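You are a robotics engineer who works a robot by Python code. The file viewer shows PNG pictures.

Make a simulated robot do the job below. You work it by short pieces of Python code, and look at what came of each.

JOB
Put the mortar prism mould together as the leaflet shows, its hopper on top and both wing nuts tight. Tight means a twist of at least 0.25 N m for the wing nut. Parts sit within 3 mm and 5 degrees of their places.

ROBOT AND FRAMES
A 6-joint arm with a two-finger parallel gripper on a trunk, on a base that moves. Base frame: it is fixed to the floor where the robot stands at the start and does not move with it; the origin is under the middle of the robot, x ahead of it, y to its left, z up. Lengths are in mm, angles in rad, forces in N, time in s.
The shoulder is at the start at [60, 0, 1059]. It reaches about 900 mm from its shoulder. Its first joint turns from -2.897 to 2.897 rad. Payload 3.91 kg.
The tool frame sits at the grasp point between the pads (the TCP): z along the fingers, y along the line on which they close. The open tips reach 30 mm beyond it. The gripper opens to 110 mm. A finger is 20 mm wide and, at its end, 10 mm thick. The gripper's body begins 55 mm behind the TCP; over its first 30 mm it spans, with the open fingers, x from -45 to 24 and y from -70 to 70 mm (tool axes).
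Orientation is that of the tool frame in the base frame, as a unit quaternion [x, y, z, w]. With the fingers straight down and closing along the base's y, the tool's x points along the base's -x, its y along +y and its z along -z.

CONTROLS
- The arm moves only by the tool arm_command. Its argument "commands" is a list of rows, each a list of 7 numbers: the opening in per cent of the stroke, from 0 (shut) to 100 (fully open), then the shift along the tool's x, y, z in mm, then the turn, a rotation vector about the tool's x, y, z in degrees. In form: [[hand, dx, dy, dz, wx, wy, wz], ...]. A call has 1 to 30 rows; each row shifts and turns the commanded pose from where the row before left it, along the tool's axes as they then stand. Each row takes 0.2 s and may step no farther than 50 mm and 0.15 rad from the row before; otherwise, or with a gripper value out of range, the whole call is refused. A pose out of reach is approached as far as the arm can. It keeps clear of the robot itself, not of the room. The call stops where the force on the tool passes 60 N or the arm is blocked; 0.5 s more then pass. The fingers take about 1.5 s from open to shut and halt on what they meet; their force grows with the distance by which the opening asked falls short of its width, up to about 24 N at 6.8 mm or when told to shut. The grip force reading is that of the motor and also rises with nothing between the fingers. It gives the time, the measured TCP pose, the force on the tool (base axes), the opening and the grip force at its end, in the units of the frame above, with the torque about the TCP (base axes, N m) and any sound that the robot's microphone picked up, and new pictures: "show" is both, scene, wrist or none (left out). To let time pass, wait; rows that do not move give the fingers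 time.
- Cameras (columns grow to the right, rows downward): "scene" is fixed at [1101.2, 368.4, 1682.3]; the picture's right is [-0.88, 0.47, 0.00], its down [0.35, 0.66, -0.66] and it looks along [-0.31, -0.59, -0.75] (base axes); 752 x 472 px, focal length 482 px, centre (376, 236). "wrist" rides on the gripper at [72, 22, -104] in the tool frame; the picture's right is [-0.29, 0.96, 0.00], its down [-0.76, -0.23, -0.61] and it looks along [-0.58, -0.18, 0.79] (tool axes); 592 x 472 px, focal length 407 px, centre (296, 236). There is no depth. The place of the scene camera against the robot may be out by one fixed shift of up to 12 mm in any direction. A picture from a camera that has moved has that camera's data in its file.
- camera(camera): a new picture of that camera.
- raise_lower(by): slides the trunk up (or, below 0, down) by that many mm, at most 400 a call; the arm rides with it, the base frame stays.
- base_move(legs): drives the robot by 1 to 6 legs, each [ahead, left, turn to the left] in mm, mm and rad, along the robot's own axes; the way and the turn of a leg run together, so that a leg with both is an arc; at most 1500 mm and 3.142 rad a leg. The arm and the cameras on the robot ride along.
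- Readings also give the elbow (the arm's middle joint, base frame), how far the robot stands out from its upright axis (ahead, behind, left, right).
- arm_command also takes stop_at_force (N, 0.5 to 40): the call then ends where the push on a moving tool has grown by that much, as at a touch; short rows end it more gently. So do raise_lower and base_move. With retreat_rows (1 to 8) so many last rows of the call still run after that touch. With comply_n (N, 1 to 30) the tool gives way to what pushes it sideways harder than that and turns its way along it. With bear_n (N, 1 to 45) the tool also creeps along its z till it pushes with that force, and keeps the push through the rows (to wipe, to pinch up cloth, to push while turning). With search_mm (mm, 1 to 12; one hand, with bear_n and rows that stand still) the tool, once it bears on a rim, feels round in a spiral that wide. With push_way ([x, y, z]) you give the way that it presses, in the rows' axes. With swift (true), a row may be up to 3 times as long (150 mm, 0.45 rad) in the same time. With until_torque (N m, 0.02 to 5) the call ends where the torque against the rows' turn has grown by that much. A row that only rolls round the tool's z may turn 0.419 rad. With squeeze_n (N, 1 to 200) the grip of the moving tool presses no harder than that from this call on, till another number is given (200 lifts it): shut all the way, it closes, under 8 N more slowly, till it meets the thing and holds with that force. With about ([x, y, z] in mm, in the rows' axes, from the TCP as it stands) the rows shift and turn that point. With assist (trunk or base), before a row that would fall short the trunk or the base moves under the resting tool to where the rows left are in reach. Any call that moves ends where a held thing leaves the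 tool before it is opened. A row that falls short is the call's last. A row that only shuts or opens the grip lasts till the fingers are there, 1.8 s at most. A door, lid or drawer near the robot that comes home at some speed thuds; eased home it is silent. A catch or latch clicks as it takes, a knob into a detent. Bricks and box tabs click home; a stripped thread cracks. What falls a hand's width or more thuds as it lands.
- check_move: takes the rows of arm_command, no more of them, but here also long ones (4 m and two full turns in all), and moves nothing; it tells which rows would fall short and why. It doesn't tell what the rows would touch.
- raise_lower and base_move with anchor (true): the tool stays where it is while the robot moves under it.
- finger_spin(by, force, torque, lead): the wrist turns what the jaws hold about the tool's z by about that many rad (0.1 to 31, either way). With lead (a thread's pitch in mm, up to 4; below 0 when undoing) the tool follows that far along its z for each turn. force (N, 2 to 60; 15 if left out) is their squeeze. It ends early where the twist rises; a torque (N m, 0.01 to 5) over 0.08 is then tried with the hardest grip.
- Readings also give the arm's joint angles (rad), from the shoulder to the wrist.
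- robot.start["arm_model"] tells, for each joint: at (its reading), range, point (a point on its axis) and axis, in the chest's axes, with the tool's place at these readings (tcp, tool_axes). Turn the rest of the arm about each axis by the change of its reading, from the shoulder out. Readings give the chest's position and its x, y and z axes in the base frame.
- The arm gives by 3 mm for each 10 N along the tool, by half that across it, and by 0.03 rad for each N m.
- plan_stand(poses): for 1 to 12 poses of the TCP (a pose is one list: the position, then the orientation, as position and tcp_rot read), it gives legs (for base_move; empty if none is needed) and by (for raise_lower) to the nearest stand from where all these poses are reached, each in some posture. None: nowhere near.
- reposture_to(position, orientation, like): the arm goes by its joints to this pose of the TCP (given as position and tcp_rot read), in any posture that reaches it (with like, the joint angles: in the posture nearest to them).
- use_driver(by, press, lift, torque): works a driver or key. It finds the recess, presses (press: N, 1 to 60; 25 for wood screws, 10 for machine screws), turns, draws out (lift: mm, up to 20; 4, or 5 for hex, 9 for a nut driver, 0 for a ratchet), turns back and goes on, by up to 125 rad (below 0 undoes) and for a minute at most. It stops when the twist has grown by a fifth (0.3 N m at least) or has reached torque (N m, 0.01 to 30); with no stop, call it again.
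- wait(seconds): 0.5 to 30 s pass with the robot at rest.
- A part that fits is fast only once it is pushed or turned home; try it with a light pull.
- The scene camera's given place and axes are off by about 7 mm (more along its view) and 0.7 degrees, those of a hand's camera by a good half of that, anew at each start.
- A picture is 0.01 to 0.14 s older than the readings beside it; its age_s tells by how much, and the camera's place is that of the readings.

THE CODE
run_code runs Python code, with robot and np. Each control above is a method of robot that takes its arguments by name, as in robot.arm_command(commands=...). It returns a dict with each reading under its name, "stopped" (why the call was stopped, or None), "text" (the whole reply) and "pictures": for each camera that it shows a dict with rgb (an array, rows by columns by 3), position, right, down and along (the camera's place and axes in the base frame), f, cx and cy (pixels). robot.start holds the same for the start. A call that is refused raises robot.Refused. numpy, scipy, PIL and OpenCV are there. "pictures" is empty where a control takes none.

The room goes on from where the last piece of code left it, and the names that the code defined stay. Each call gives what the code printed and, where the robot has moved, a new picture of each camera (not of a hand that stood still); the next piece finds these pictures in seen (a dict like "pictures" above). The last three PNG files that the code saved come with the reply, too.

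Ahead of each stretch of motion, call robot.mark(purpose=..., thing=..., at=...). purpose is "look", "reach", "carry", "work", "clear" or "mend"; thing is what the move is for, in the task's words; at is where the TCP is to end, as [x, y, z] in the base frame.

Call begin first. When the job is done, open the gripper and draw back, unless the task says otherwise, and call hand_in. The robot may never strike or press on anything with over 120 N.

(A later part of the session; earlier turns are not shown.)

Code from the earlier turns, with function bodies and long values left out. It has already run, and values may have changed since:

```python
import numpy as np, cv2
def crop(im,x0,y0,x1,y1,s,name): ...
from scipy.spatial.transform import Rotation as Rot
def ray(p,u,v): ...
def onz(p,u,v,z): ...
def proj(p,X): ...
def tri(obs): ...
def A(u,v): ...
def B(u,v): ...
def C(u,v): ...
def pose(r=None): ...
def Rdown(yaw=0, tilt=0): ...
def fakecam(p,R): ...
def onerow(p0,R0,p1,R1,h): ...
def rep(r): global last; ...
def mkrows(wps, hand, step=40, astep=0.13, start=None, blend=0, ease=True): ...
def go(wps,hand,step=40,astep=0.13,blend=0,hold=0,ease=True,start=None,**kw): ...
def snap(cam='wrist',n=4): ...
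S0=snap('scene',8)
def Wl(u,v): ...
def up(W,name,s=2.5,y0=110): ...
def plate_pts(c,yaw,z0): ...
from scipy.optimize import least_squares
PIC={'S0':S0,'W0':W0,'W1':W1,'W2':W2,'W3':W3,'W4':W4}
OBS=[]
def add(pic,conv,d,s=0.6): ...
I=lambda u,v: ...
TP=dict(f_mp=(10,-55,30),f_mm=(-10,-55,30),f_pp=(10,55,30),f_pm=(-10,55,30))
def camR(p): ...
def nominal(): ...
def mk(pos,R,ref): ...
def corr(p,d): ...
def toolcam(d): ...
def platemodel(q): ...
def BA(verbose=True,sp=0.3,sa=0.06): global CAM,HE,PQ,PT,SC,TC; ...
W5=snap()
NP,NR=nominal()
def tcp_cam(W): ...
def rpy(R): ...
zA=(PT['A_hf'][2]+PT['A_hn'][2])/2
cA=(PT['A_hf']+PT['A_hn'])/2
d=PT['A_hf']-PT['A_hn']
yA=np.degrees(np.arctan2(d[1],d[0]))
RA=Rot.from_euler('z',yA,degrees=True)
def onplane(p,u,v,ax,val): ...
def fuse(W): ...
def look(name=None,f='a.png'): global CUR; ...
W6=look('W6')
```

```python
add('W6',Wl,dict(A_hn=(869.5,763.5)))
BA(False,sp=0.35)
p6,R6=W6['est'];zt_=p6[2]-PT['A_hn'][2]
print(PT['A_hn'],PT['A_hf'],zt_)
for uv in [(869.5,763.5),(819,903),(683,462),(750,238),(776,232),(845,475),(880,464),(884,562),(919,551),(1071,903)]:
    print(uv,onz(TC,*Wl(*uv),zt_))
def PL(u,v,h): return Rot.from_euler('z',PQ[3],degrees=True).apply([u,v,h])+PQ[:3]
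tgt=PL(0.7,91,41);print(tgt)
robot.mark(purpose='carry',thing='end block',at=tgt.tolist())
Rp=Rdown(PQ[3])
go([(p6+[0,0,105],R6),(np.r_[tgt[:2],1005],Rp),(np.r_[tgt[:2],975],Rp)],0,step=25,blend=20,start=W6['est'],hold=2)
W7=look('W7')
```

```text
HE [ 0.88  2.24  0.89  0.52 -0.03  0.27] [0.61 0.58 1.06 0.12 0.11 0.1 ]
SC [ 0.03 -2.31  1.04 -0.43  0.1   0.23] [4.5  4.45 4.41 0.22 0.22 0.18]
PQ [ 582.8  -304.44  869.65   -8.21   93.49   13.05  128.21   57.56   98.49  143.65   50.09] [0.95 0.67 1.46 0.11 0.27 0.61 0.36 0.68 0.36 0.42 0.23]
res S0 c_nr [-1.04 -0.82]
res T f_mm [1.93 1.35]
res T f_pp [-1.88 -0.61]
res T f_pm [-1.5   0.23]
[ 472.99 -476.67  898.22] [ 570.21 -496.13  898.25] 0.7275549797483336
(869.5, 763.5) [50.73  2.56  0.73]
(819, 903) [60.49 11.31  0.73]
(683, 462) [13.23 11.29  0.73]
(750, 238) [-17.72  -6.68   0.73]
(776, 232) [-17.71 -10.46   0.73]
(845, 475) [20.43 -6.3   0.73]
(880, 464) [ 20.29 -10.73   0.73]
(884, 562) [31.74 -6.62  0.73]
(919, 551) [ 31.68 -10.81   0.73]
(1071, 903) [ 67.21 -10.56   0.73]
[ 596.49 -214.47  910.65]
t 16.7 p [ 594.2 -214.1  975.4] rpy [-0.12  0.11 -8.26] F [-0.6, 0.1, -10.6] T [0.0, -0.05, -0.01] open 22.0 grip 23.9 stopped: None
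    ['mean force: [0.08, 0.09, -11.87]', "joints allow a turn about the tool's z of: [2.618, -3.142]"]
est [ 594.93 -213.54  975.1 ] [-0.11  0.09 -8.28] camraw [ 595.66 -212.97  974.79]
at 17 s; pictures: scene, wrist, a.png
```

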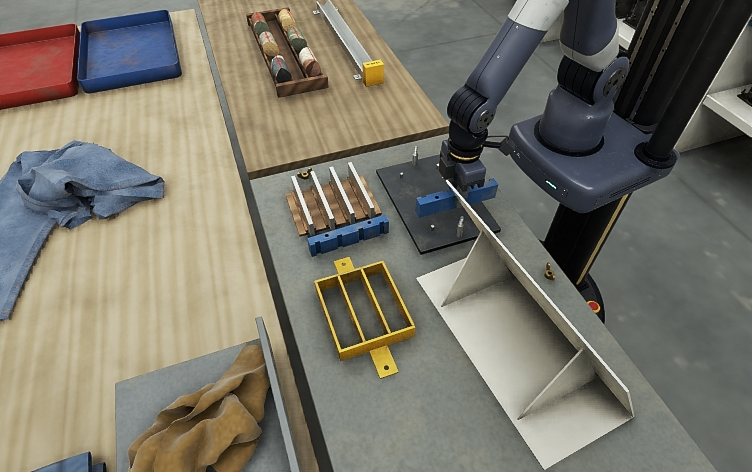

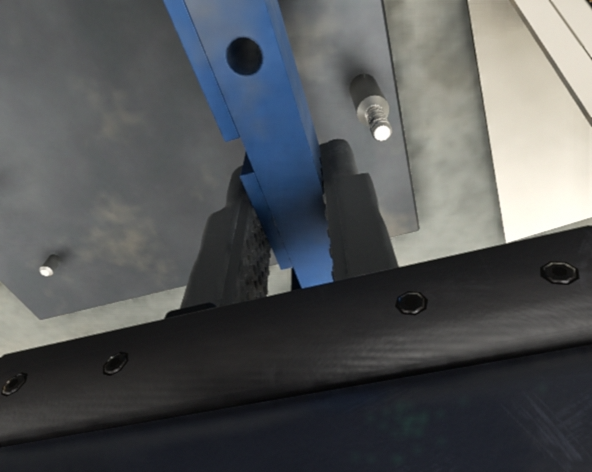

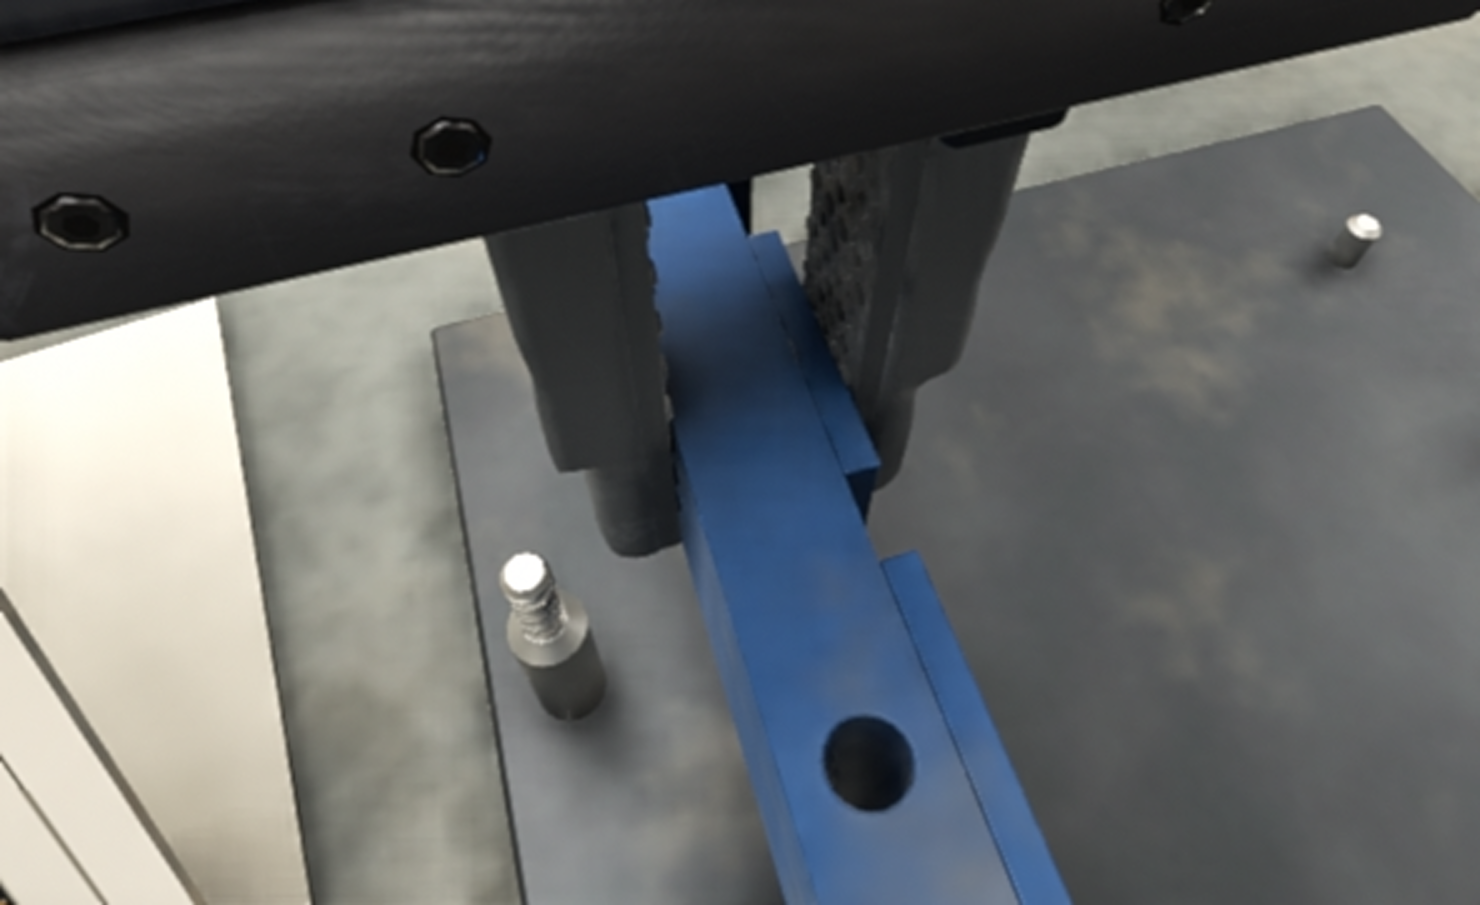

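```python
OBS[:]=[o for o in OBS if o[1] not in('f_mm','f_pm')]
TP.update(f_mp=(10,-56,30),f_pp=(10,56,30))
add('W7',Wl,dict(s_l=(525.5,571.5),p_fr=(1364,224),c_fr=(1378,104),c_fl=(434,331)))
BA(False,sp=0.35)
def toolpose(name):
    c=CAM[name];R=camR(c)*camR(TC).inv(); return c['position']-R.apply(TC['position']),R
p7,R7=toolpose('W7');print(p7,rpy(R7))
p6,R6=toolpose('W6');hn=R6.inv().apply(PT['A_hn']-p6);hf=R6.inv().apply(PT['A_hf']-p6);print(hn,hf,onz(TC,*Wl(869,763),hn[2]))
hc=(hn+hf)/2
Rp=Rdown(PQ[3]);tgt=PL(0,PQ[4],40+13+4)-Rp.apply(hc);print(tgt)
go([(tgt,Rp)],0,step=18,start=(p7,R7),hold=1)
W8=look('W8')
```

```text
HE [ 1.    2.13 -0.74  0.46 -0.07  0.26] [0.67 0.68 1.12 0.11 0.08 0.08]
SC [ 1.14 -4.68  1.11 -0.46  0.1   0.25] [4.48 4.35 4.29 0.22 0.22 0.17]
PQ [ 581.62 -304.39  871.14   -8.14   93.29   13.28  127.85   57.62   98.36  143.49   50.02] [0.82 0.68 1.41 0.09 0.22 0.49 0.24 0.59 0.3  0.33 0.19]
res S0 c_nr [-1.14 -0.81]
[ 594.87 -213.39  975.15] [-0.09  0.09 -8.32]
[51.77  2.96 -1.15] [-47.21   3.07  -1.09] [51.7   3.03 -1.15]
[ 596.66 -215.35  927.02]
t 17.9 p [ 597.2 -215.5  926.3] rpy [-0.13  0.22 -8.26] F [-0.2, -0.3, -12.0] T [0.01, -0.03, -0.05] open 22.0 grip 24.3 stopped: None
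    ["joints allow a turn about the tool's z of: [2.618, -3.142]"]
est [ 597.3  -214.81  925.85] [-0.09  0.18 -8.34] camraw [ 597.4  -214.11  925.4 ]
at 18 s; pictures: scene, wrist, a.png
```

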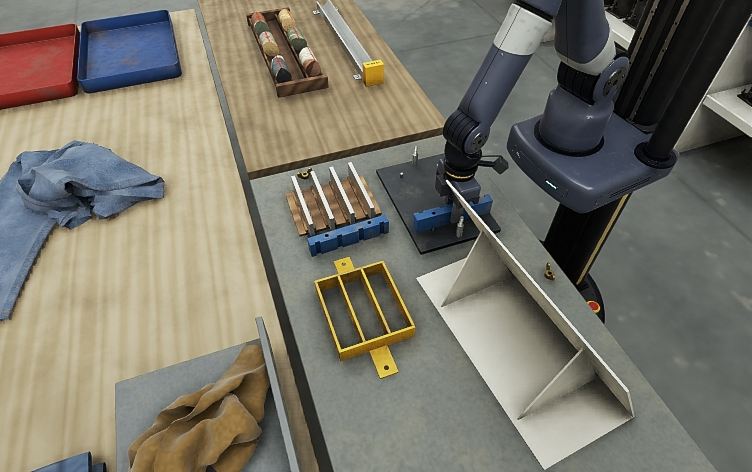

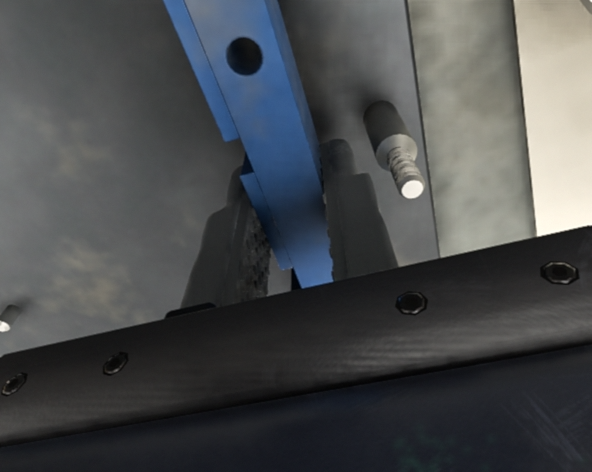

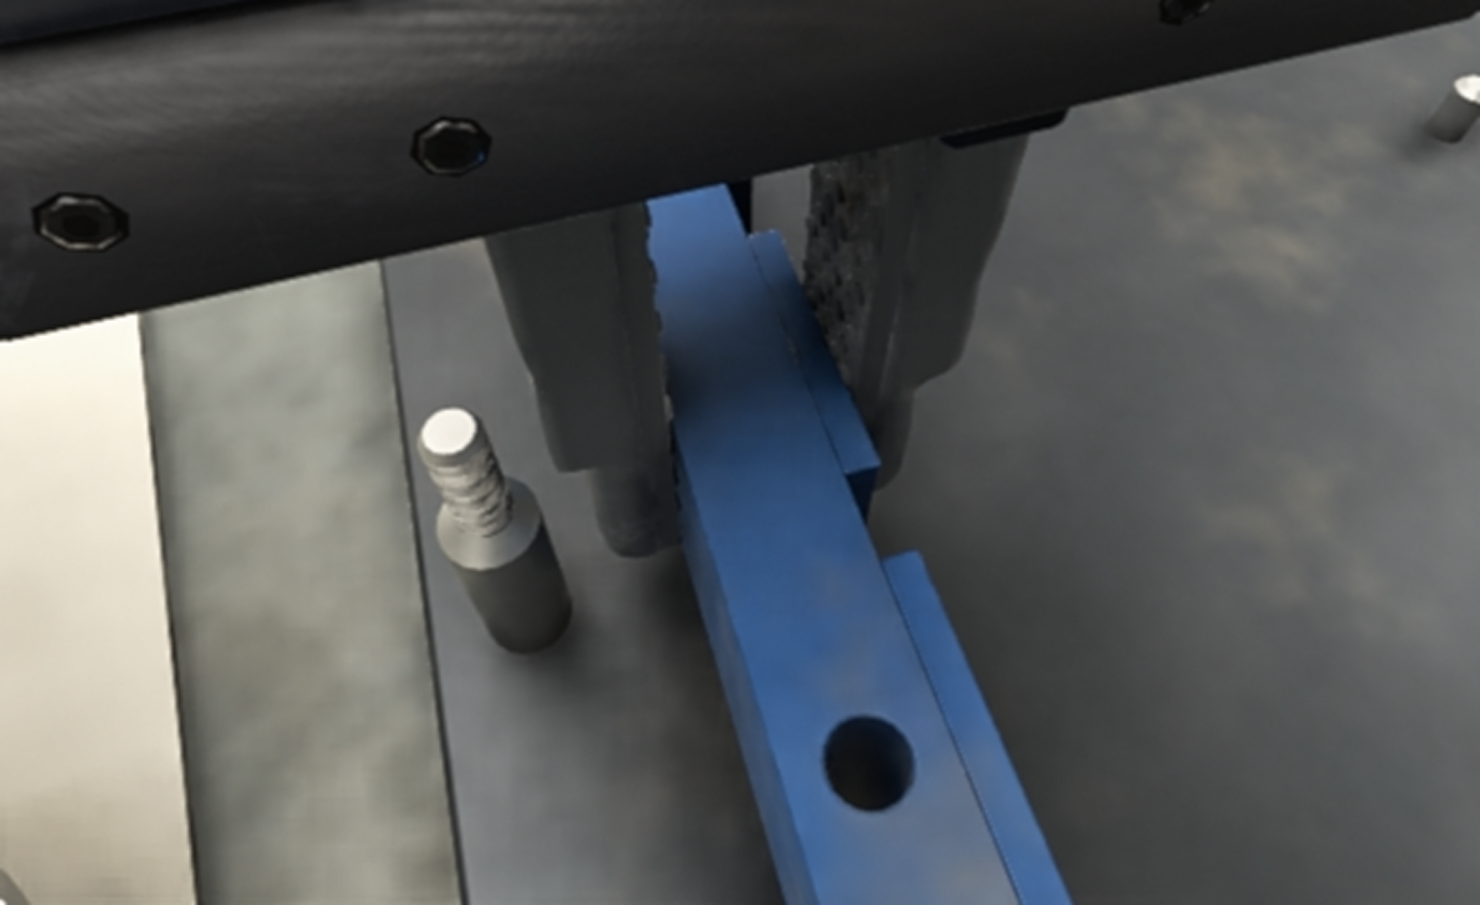

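```python
add('W8',Wl,dict(s_l=(450,431),p_fr=(1471,86)))
EXTRA=[]
def _tp(cams,n):
    c=cams[n];T=cams['T'];M=np.c_[c['right'],c['down'],c['along']]@np.c_[T['right'],T['down'],T['along']].T; return c['position']-M@T['position'],M
def ex1(cams,pts,x):
    p,M=_tp(cams,'W6')
    return [((M.T@(pts['A_hn']-p))[1]-2.1)/0.2,(np.linalg.norm(pts['A_hn']-pts['A_hf'])-100)/0.1,(np.linalg.norm(pts['B_hn']-pts['B_hf'])-100)/0.1,(x[22]-50)/0.05,
            (pts['A_hn'][2]-pts['A_hf'][2])/0.1,(pts['A_hn'][2]-pts['B_hf'][2])/0.1,(pts['A_hn'][2]-pts['B_hn'][2])/0.1]
EXTRA.append(ex1)
def BA(verbose=False,sp=0.35,sa=0.06):
    global HE,SC,PQ,PT,CAM,TC
    ws=[k for k in PIC if k[0]=='W']
    q0=[583,-305,871,-8.1,93,14,128,58,99,144,50]
    names=sorted({o[1] for o in OBS}-set(platemodel(q0))-set(TP))
    names=[n for n in names if sum(o[1]==n for o in OBS)>1]
    X0=[tri([(CAM.get(o[0],PIC[o[0]]),*o[2]) for o in OBS if o[1]==n])[0] for n in names]
    x0=np.r_[HE,SC,q0,np.zeros(6*len(ws)),np.ravel(X0)]
    Ms={w:camR(PIC[w]).as_matrix() for w in ws}
    def un(x):
        D=x[:6]+x[23:23+6*len(ws)].reshape(-1,6); dM=Rot.from_rotvec(np.radians(D[:,3:])).as_matrix(); cams={}
        for i,w in enumerate(ws):
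            M=Ms[w]@dM[i]; cams[w]=dict(position=PIC[w]['position']+Ms[w]@D[i,:3],right=M[:,0],down=M[:,1],along=M[:,2],f=406.9,cx=295.5,cy=235.5)
        cams['S0']=corr(S0,x[6:12]);cams['T']=toolcam(x[:6])
        pts=platemodel(x[12:23]);pts.update(TP);pts.update(zip(names,x[23+6*len(ws):].reshape(-1,3)))
        return cams,pts
    def f(x):
        cams,pts=un(x)
        r=[(proj(cams[o[0]],pts[o[1]])-o[2])/o[3] for o in OBS if o[1] in pts]
        return np.r_[np.ravel(r),x[:3]/3,x[3:6]/0.4,x[6:9]/9,x[9:12]/0.6,(x[23:23+6*len(ws)].reshape(-1,6)/([sp]*3+[sa]*3)).ravel(),np.concatenate([e(cams,pts,x) for e in EXTRA])]
    s=least_squares(f,x0);s=least_squares(f,s.x,loss='soft_l1',f_scale=2,max_nfev=10);x=s.x
    sd=np.sqrt(np.diag(np.linalg.inv(s.jac.T@s.jac)))
    CAM,PT=un(x);HE,SC,PQ=x[:6],x[6:12],x[12:23];TC=CAM['T']
    print('HE',HE,sd[:6]);print('PQ',PQ,sd[12:23])
    if verbose:
        for n in names: print(n,PT[n])
    for o in OBS:
        if o[1] in PT:
            e=proj(CAM[o[0]],PT[o[1]])-o[2]
            if np.abs(e).max()>1.2: print('res',o[0],o[1],e)
BA()
p8,R8=toolpose('W8');print(p8,rpy(R8))
p6,R6=toolpose('W6');hn=R6.inv().apply(PT['A_hn']-p6);hf=R6.inv().apply(PT['A_hf']-p6);print(hn,hf,PT['A_hn'])
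def inPL(X): return Rot.from_euler('z',-PQ[3],degrees=True).apply(np.array(X)-PQ[:3])
print(inPL(p8+R8.apply(hn+[0,0,40])),inPL(p8+R8.apply(hf+[0,0,40])))
hc=(hn+hf)/2;Rp=Rdown(PQ[3])
t1=PL(0,PQ[4],40+14)-Rp.apply(hc);t2=PL(0,PQ[4],40-2)-Rp.apply(hc);print(t1,t2)
if np.linalg.norm((t1-p8)[:2])<2:
    go([(t1,Rp),(t2,Rp)],0,step=2.5,start=(p8,R8),stop_at_force=7,ease=False)
    W9=look('W9')
```

```text
HE [ 0.51  2.33 -0.59  0.51 -0.07  0.26] [0.38 0.64 1.11 0.09 0.07 0.07]
PQ [ 581.72 -304.9   870.39   -8.11   93.29   13.32  127.9    57.83   98.46  143.66   50.01] [0.76 0.38 1.34 0.08 0.2  0.46 0.2  0.55 0.28 0.29 0.05]
res T f_mp [1.35 0.09]
[ 597.18 -214.87  926.3 ] [-0.13  0.17 -8.37]
[51.53  2.15  0.18] [-48.44   2.3    0.1 ] [ 472.06 -477.03  898.86]
[-49.04  93.61  15.87] [50.94 93.3  15.66]
[ 596.1  -214.97  924.53] [ 596.1  -214.97  908.53]
t 19.1 p [ 596.7 -215.5  924.8] rpy [-0.22 -0.13 -7.91] F [0.3, 1.7, -10.0] T [0.05, 0.1, 0.02] open 22.0 grip 23.2 stopped: stopped in row 3: the force on the tool changed by as much as was asked; the commanded pose now lies on the row's line, as far along as the tool got
    ["joints allow a turn about the tool's z of: [2.793, -3.142]", "stopped in row 3: the force on the tool changed by as much as was asked; the commanded pose now lies on the row's line, as far along as the tool got"]
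est [ 596.98 -215.93  924.95] [-0.27 -0.21 -7.87] camraw [ 597.26 -216.36  925.09]
at 19 s; pictures: scene, wrist, a.png
```

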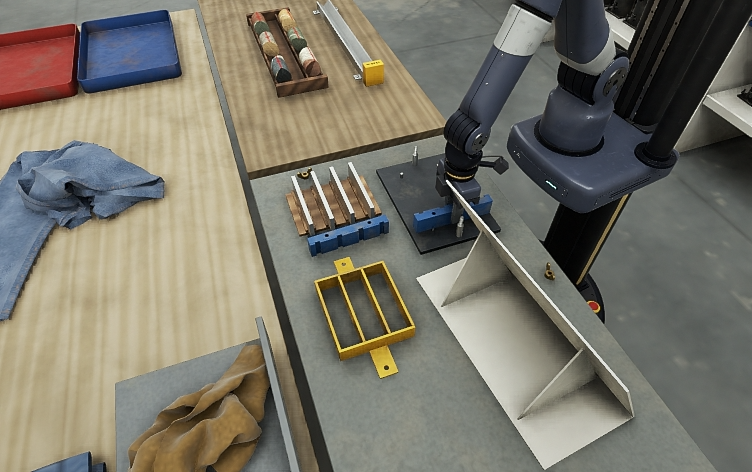

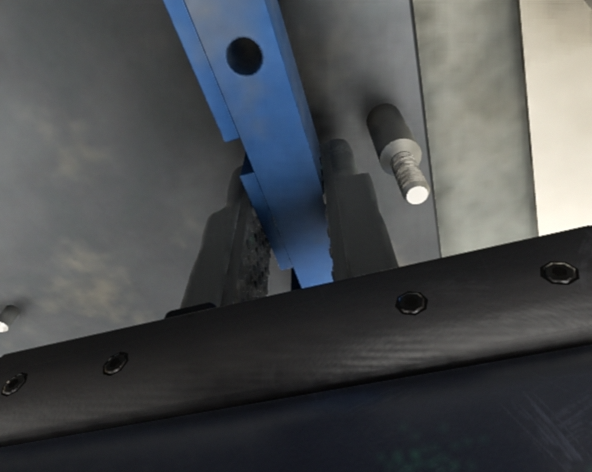

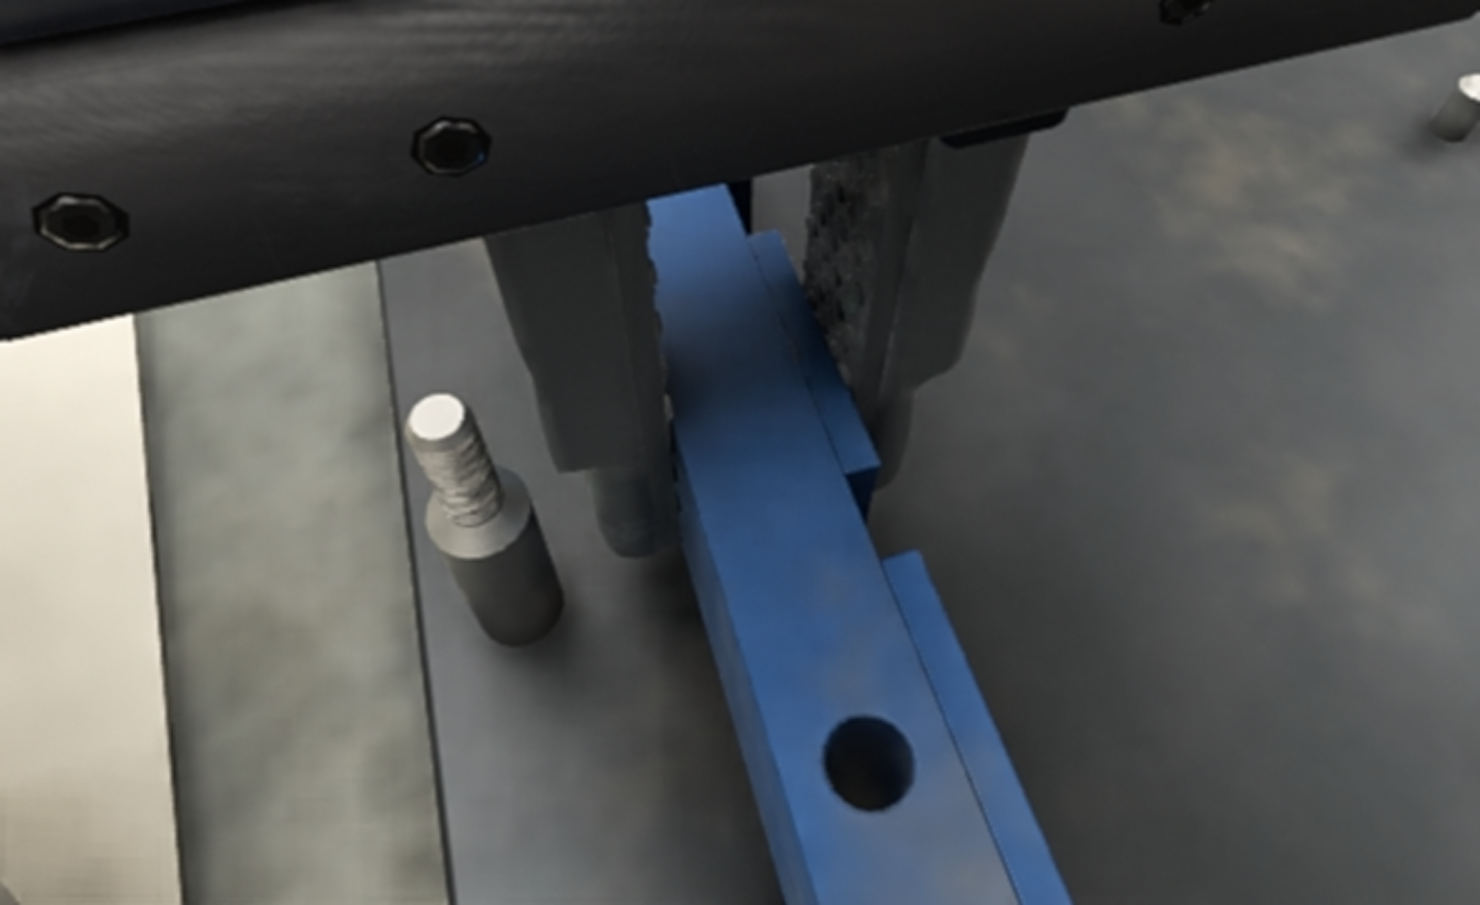

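```python
add('W9',Wl,dict(s_l=(437,417),p_fr=(1475,85)))
BA()
p9,R9=toolpose('W9');print(p9,rpy(R9),toolpose('W8')[0])
p6,R6=toolpose('W6');hn=R6.inv().apply(PT['A_hn']-p6);hf=R6.inv().apply(PT['A_hf']-p6);print(hn,hf,PT['A_hn'])
print(inPL(p9+R9.apply(hn+[0,0,40])),inPL(p9+R9.apply(hf+[0,0,40])))
print(robot.check_move(commands=[[0,0,0,0,0,0,0]]))
```

```text
HE [ 0.49  2.21 -0.56  0.47 -0.09  0.29] [0.38 0.64 1.11 0.09 0.07 0.07]
PQ [ 581.88 -305.02  870.48   -8.13   93.28   13.3   127.88   57.72   98.46  143.66   50.02] [0.75 0.36 1.33 0.08 0.2  0.45 0.2  0.54 0.27 0.29 0.05]
res T f_mp [1.48 0.19]
res T f_pp [ 1.23 -0.49]
[ 596.48 -215.76  924.72] [-0.26 -0.17 -7.89] [ 597.36 -214.94  926.35]
[51.57  2.16  0.1 ] [-48.4    2.22   0.03] [ 472.09 -477.03  898.95]
[-49.64  92.18  13.97] [50.33 92.66 14.34]
{'stopped': None, 'text': 'every row is in reach', 'every row is in reach': '', 'pictures': {}}
at 19 s; pictures: scene, wrist
```

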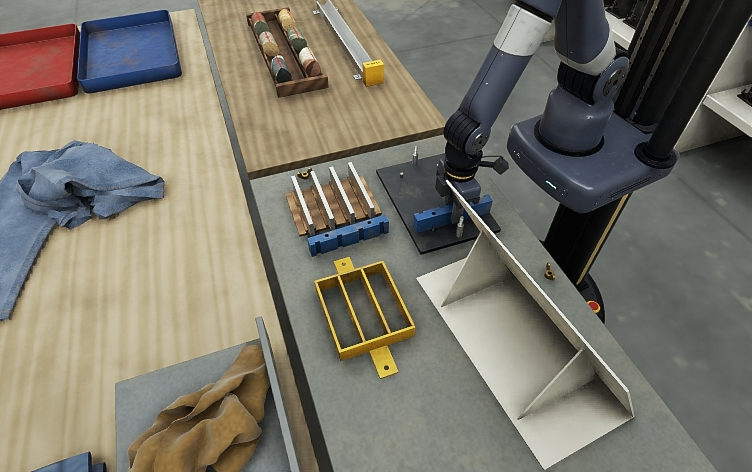

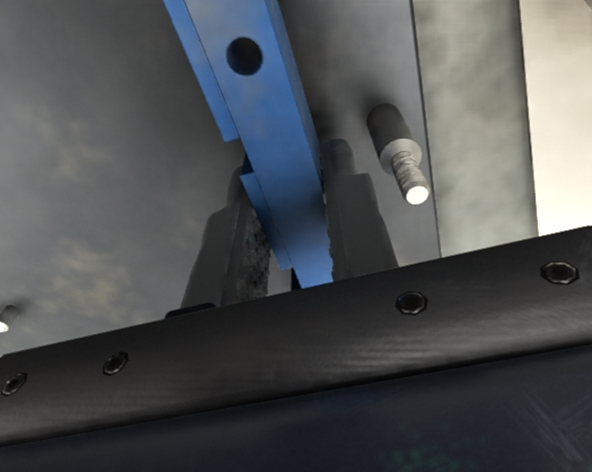

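```python
rows=[[0,0.3,0.9,0,0,0,0.2]]+[[0,0,0,2.5,0,0,0]]*8
rep(robot.arm_command(commands=rows,stop_at_force=11))
W10=look('W10')
```

```text
t 21.5 p [ 597.9 -215.1  913. ] rpy [-0.23 -0.02 -8.02] F [-3.1, -0.2, -9.1] T [-0.03, -0.23, -0.07] open 22.0 grip 23.9 stopped: stopped in row 9: the force on the tool changed by as much as was asked; the commanded pose now lies on the row's line, as far along as the tool got
    ["joints allow a turn about the tool's z of: [2.793, -3.142]", "stopped in row 9: the force on the tool changed by as much as was asked; the commanded pose now lies on the row's line, as far along as the tool got"]
est [ 597.02 -214.62  912.31] [-0.22 -0.04 -7.99] camraw [ 596.14 -214.14  911.61]
at 22 s; pictures: scene, wrist, a.png
```

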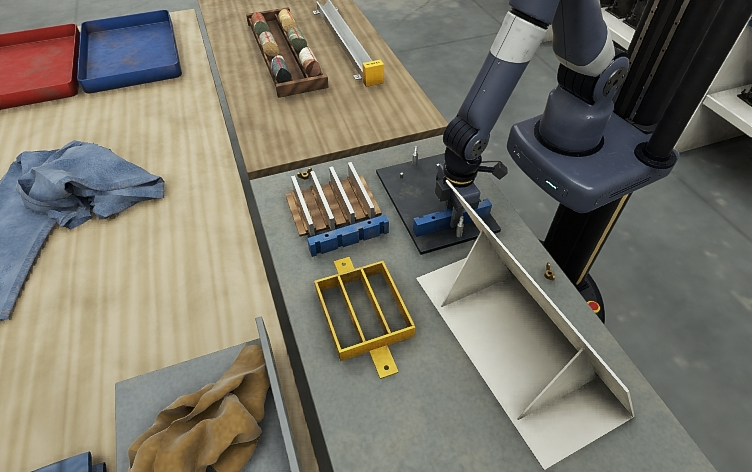

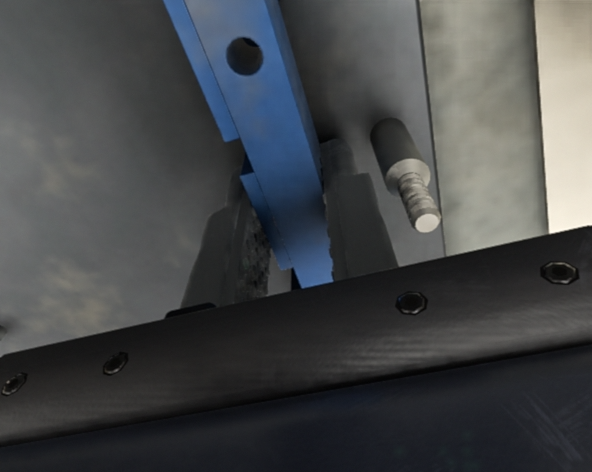

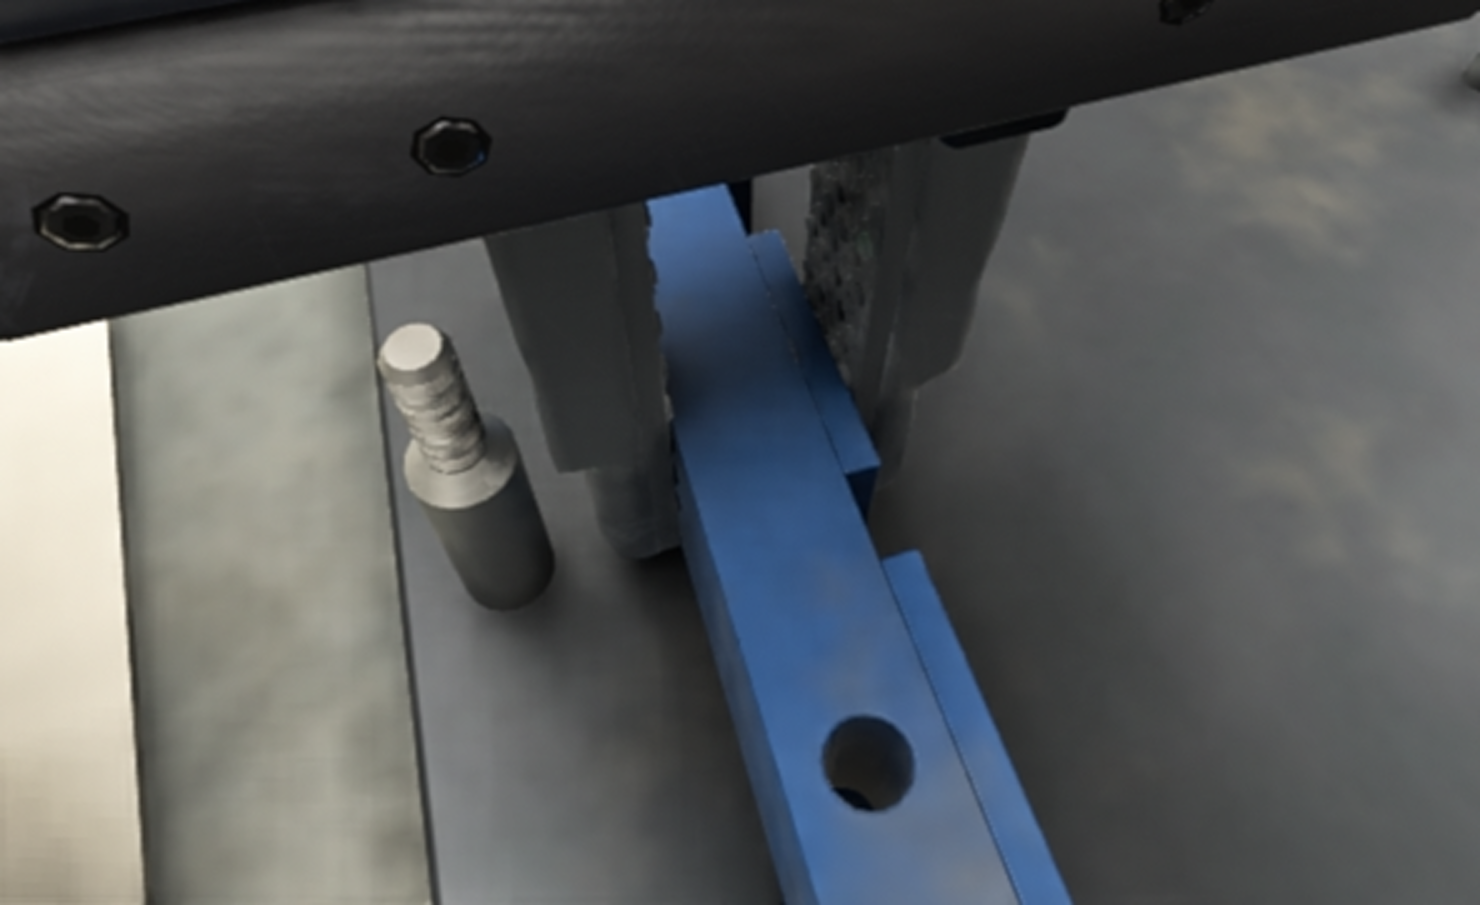

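```python
add('W10',Wl,dict(s_l=(412,347)))
cB=(PT['B_hf']+PT['B_hn'])/2;d=PT['B_hf']-PT['B_hn'];yB=np.degrees(np.arctan2(d[1],d[0]));print(cB,yB)
gB=cB+Rot.from_euler('z',yB,degrees=True).apply([0,2,0])
p,R=W10['est']
robot.mark(purpose='clear',thing='end block',at=(p+[0,0,70]).tolist())
rep(robot.arm_command(commands=[[0,0,0,2,0,0,0],[27,0,0,0,0,0,0]]))
Wa=look('W11',None)
robot.mark(purpose='reach',thing='second end block',at=gB.tolist())
go([(p+[0,0,85],R,27),(np.r_[gB[:2],990],Rdown(yB),32),(np.r_[gB[:2],962],Rdown(yB),32)],32,step=35,blend=25,start=(p-[0,0,2],R))
W12=look('W12')
up(Wa,'b.png')
```

```text
[ 821.85 -288.3   898.96] -5.436152770312613
t 22.2 p [ 598.  -215.3  909.5] rpy [ 0.34  0.02 -7.91] F [0.7, 0.4, 1.4] T [0.0, -0.01, -0.02] open 29.2 grip 0.1 stopped: None
    ["joints allow a turn about the tool's z of: [2.793, -3.142]"]
est [ 597.47 -215.62  908.96] [ 0.29 -0.13 -7.96] camraw [ 596.94 -215.93  908.43]
t 25.2 p [ 821.7 -285.9  961.9] rpy [-0.11 -0.01 -5.73] F [0.3, 0.1, -0.3] T [-0.03, -0.01, 0.0] open 35.1 grip 0.1 stopped: None
    ["joints allow a turn about the tool's z of: [2.967, -2.967]"]
est [ 821.94 -285.88  962.04] [-0.05 -0.16 -5.67] camraw [ 822.18 -285.86  962.18]
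at 25 s; pictures: scene, wrist, a.png, b.png
```

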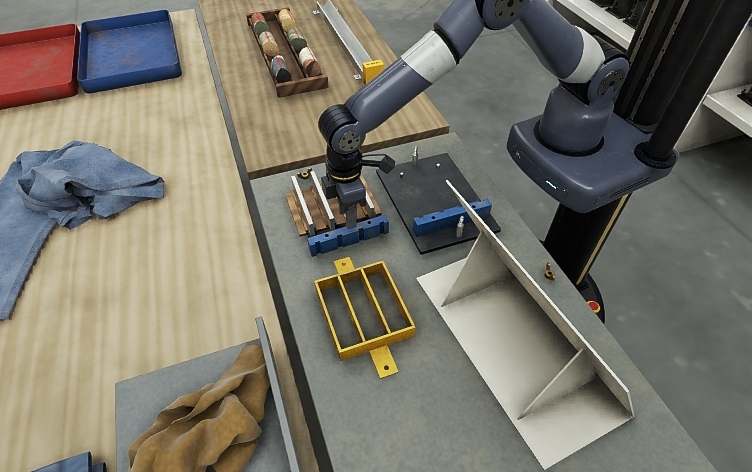

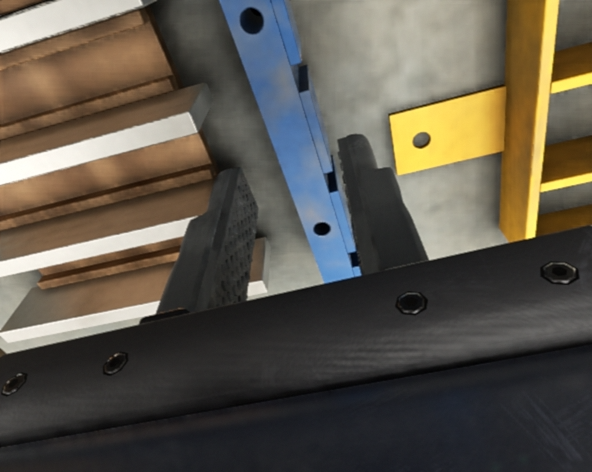

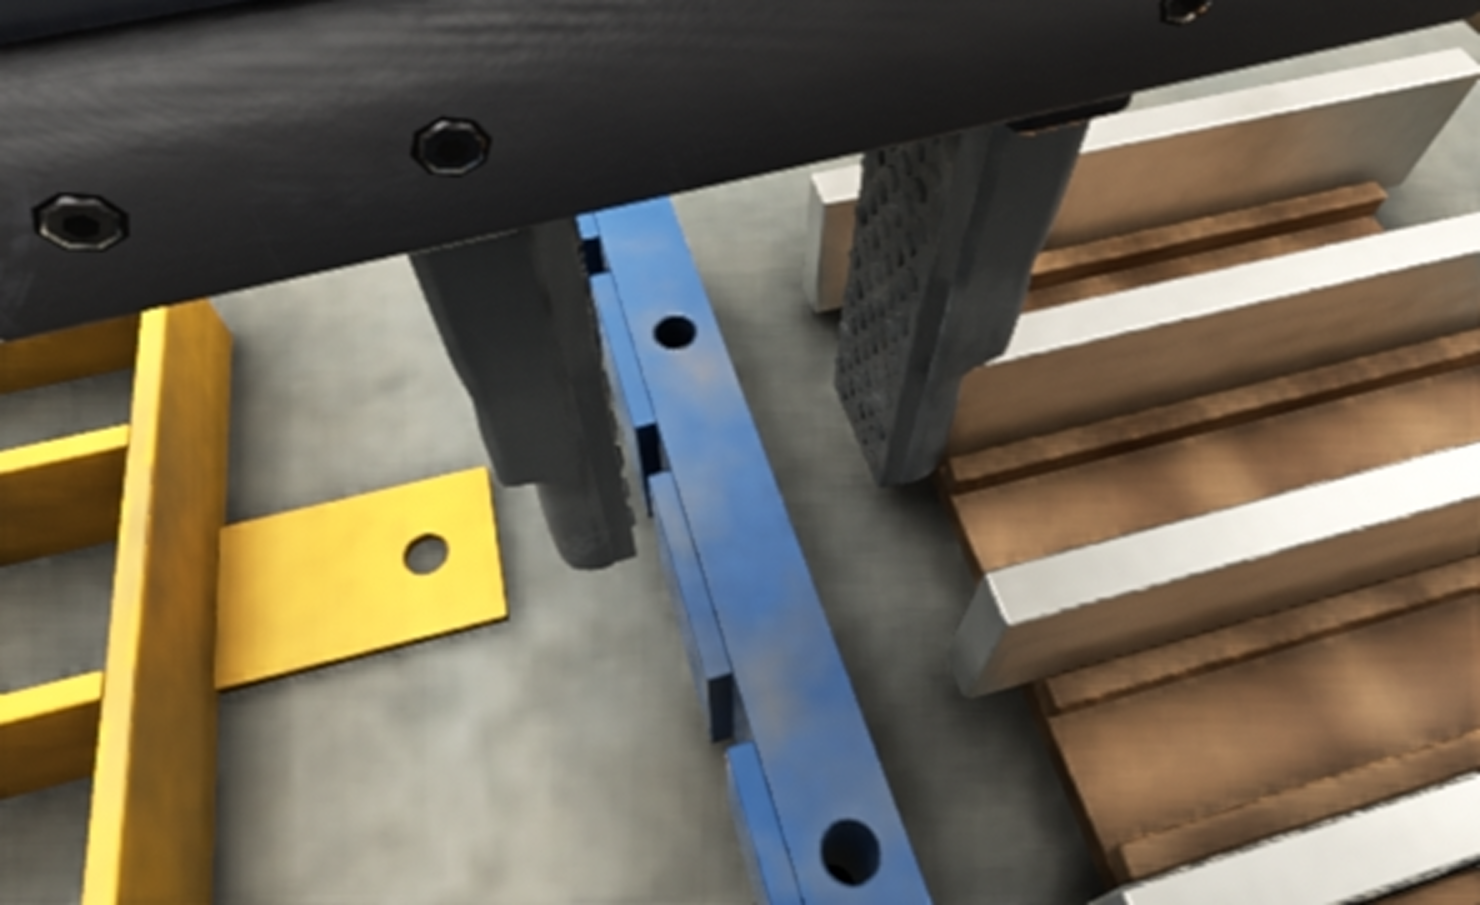

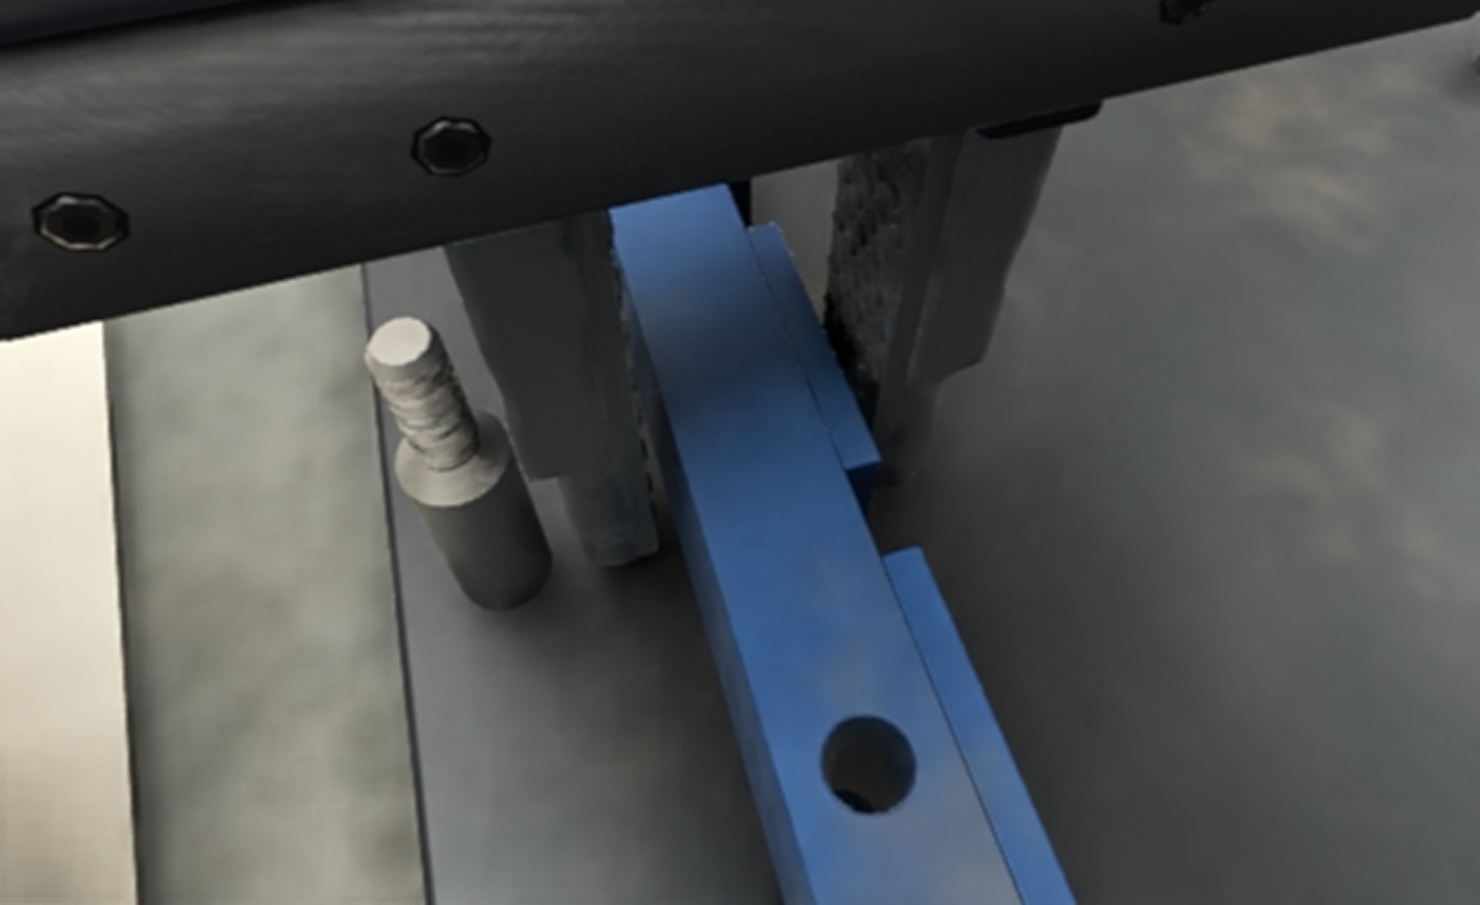

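```python
OBS[:]=[o for o in OBS if o[1] not in('w4_ln',)]
add('W11',Wl,dict(s_l=(400,341)))
add('W12',Wl,dict(B_hf=(674.5,332),B_hn=(850.5,852.5),H_hr=(425.5,554),w1_ln=(824,203),w1_rf=(1460,48),w3_ln=(1006,624),w3_lf=(985,575)))
add('W3',Wl,dict(w1_rf=(1279,621),w3_ln=(988,799),w3_lf=(986,783)))
import time;t0=time.time();BA(True);print(time.time()-t0)
cB=(PT['B_hf']+PT['B_hn'])/2;d=PT['B_hf']-PT['B_hn'];yB=np.degrees(np.arctan2(d[1],d[0]));print(cB,yB)
gB=cB+Rot.from_euler('z',yB,degrees=True).apply([0,2,1])
robot.mark(purpose='reach',thing='second end block',at=gB.tolist())
go([(gB,Rdown(yB))],32,step=25,start=toolpose('W12'))
rep(robot.arm_command(commands=[[0,0,0,0,0,0,0]]))
W13=look('W13')
```

```text
HE [ 0.28  2.12 -0.63  0.41 -0.06  0.33] [0.38 0.63 1.12 0.08 0.06 0.07]
PQ [ 582.09 -305.01  870.83   -8.16   93.28   13.23  127.88   57.72   98.46  143.64   50.02] [0.75 0.34 1.32 0.08 0.19 0.45 0.19 0.53 0.27 0.28 0.05]
A_hf [ 570.09 -496.69  899.65]
A_hn [ 472.11 -476.9   899.67]
A_nl [ 432.87 -458.69  900.85]
B_fl [ 913.15 -284.03  900.95]
B_fr [ 910.99 -304.59  900.64]
B_hf [ 871.18 -292.67  899.68]
B_hn [ 771.64 -283.06  899.68]
B_nl [ 730.43 -264.91  899.92]
B_nr [ 728.11 -285.87  899.08]
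H_fl [963.98 -30.65 895.66]
H_fr [ 942.75 -197.53  893.19]
H_hr [ 861.97 -230.47  864.23]
H_nr [ 794.24 -178.74  893.18]
L_tr [ 702.28 -124.06 1123.98]
nut1 [ 826.51 -531.09  871.22]
w1_ln [ 885.97 -333.37  906.71]
w1_rf [ 871.39 -499.83  907.71]
w3_lf [ 798.81 -320.71  907.96]
w3_ln [ 790.34 -319.47  908.01]
res T f_mp [1.8  0.12]
res T f_pp [ 1.5  -0.67]
1.3606202602386475
[ 821.41 -287.87  899.68] -5.513255385979004
t 26.3 p [ 822.6 -286.1  900.6] rpy [ 0.34  0.02 -5.04] F [-0.3, 0.1, 0.1] T [-0.03, 0.03, 0.0] open 35.1 grip 0.0 stopped: None
    ["joints allow a turn about the tool's z of: [2.967, -2.967]"]
t 27.1 p [ 822.9 -284.4  900. ] rpy [ 0.23  0.01 -5.16] F [0.1, 0.8, 0.1] T [-0.09, -0.07, -0.04] open 22.2 grip 23.9 stopped: None
    ['mean force: [-0.13, 0.7, -0.15]', "joints allow a turn about the tool's z of: [2.967, -2.967]"]
est [ 822.96 -285.25  900.  ] [ 0.29 -0.02 -5.15] camraw [ 823.02 -286.1   900.  ]
at 27 s; pictures: scene, wrist, a.png
```

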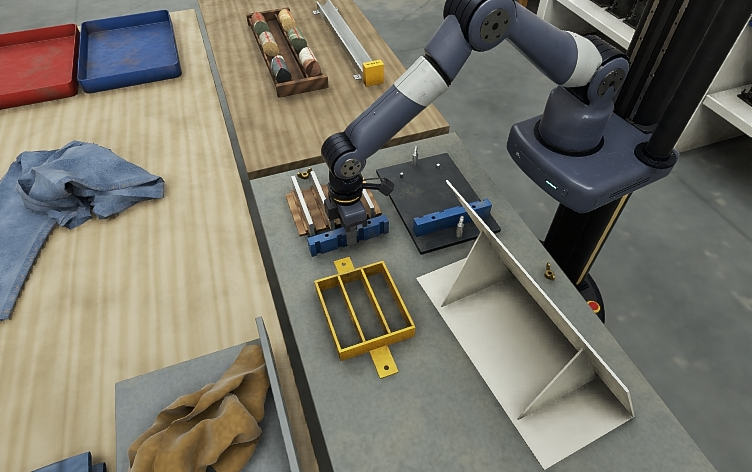

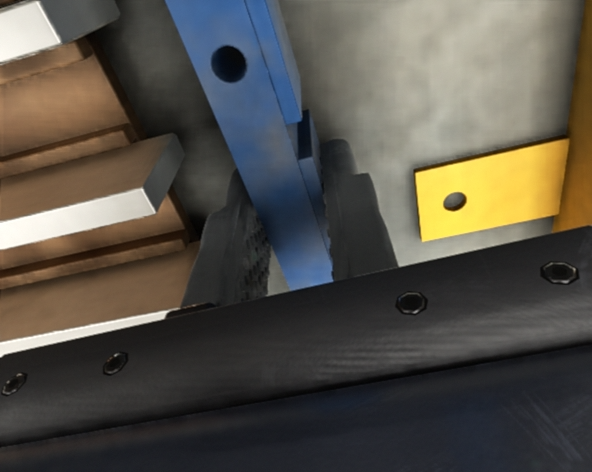

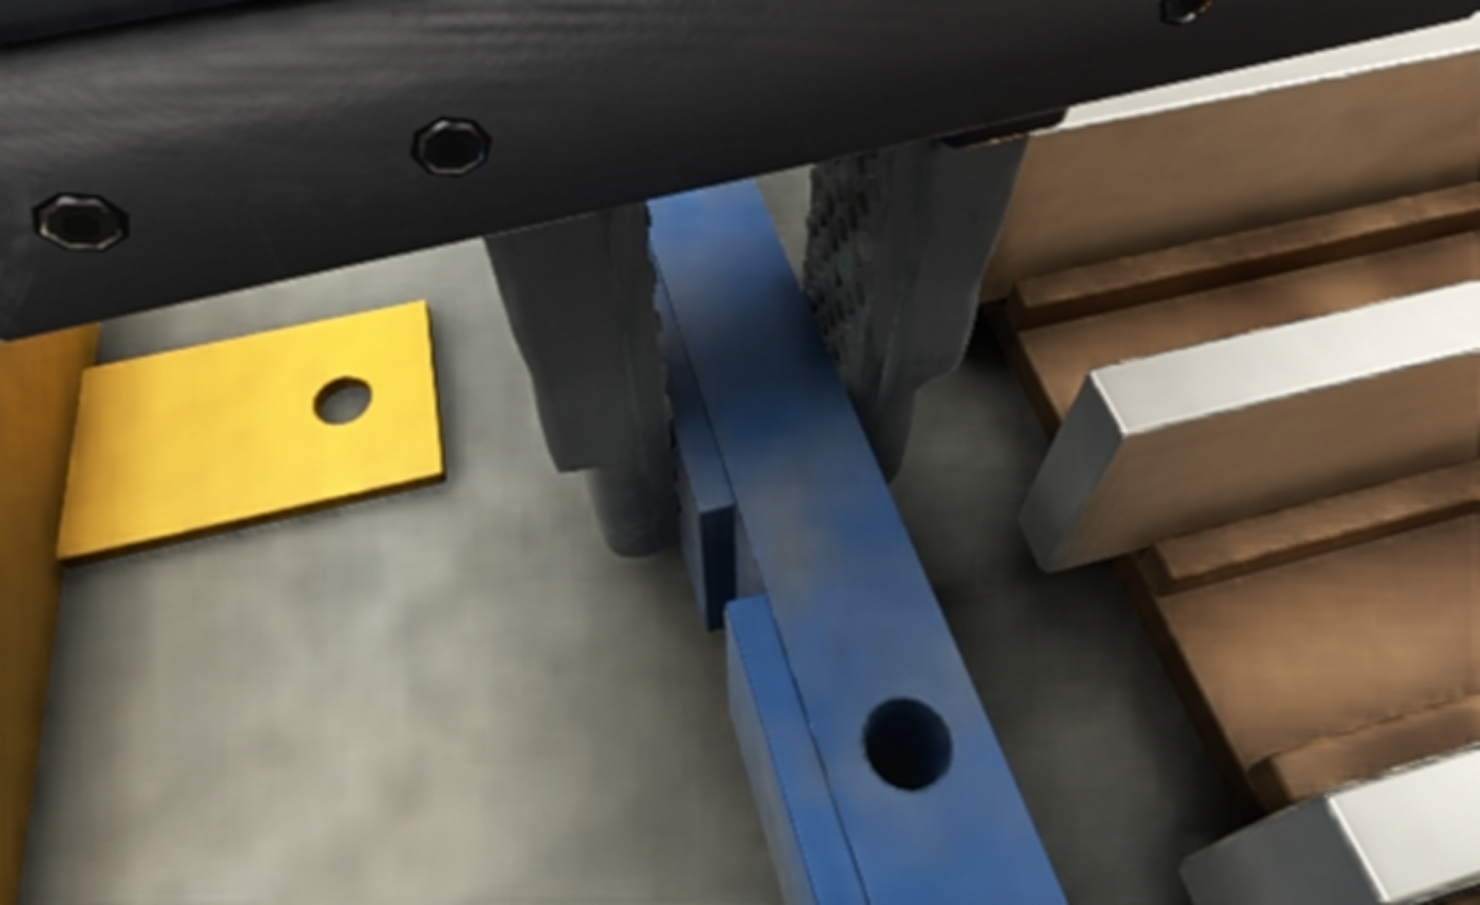

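```python
add('W13',Wl,dict(H_hr=(343,400),w3_ln=(1125,434),w3_lf=(1091,371),w4_lf=(1324,798),B_hn=(908,744)))
def ex2(cams,pts,x):
    p,M=_tp(cams,'W13')
    return [((M.T@(pts['B_hn']-p))[1]+2.0)/0.25]
EXTRA.append(ex2)
BA()
p13,R13=toolpose('W13');hn=R13.inv().apply(PT['B_hn']-p13);hf=R13.inv().apply(PT['B_hf']-p13);print(hn,hf)
hc=hn-[50,0,0];Rp=Rdown(PQ[3])
tgt=PL(0,-PQ[4],40)-Rp.apply(hc);print(tgt)
robot.mark(purpose='carry',thing='second end block',at=tgt.tolist())
go([(p13+[0,0,95],R13),(np.r_[tgt[:2],995],Rp),(tgt+[0,0,20],Rp)],0,step=25,blend=20,start=(p13,R13),hold=2)
W14=look('W14')
```

```text
HE [ 0.39  2.09 -0.72  0.42 -0.05  0.33] [0.35 0.63 1.11 0.08 0.06 0.07]
PQ [ 582.1  -304.84  870.77   -8.16   93.3    13.26  127.9    57.76   98.49  143.68   50.02] [0.74 0.31 1.3  0.08 0.19 0.45 0.19 0.52 0.27 0.28 0.05]
res T f_mp [1.52 0.25]
[51.01 -2.12  0.63] [-48.99  -2.67   0.69]
[ 570.17 -395.24  911.41]
t 31.4 p [ 566.3 -394.5  931.7] rpy [-0.24  0.1  -8.38] F [-0.2, 0.4, -11.4] T [-0.02, 0.0, 0.0] open 22.2 grip 24.4 stopped: None
    ['mean force: [0.25, -0.11, -12.24]', "joints allow a turn about the tool's z of: [3.142, -2.618]"]
est [ 566.86 -394.19  931.1 ] [-0.16  0.09 -8.36] camraw [ 567.42 -393.87  930.5 ]
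at 31 s; pictures: scene, wrist, a.png
```

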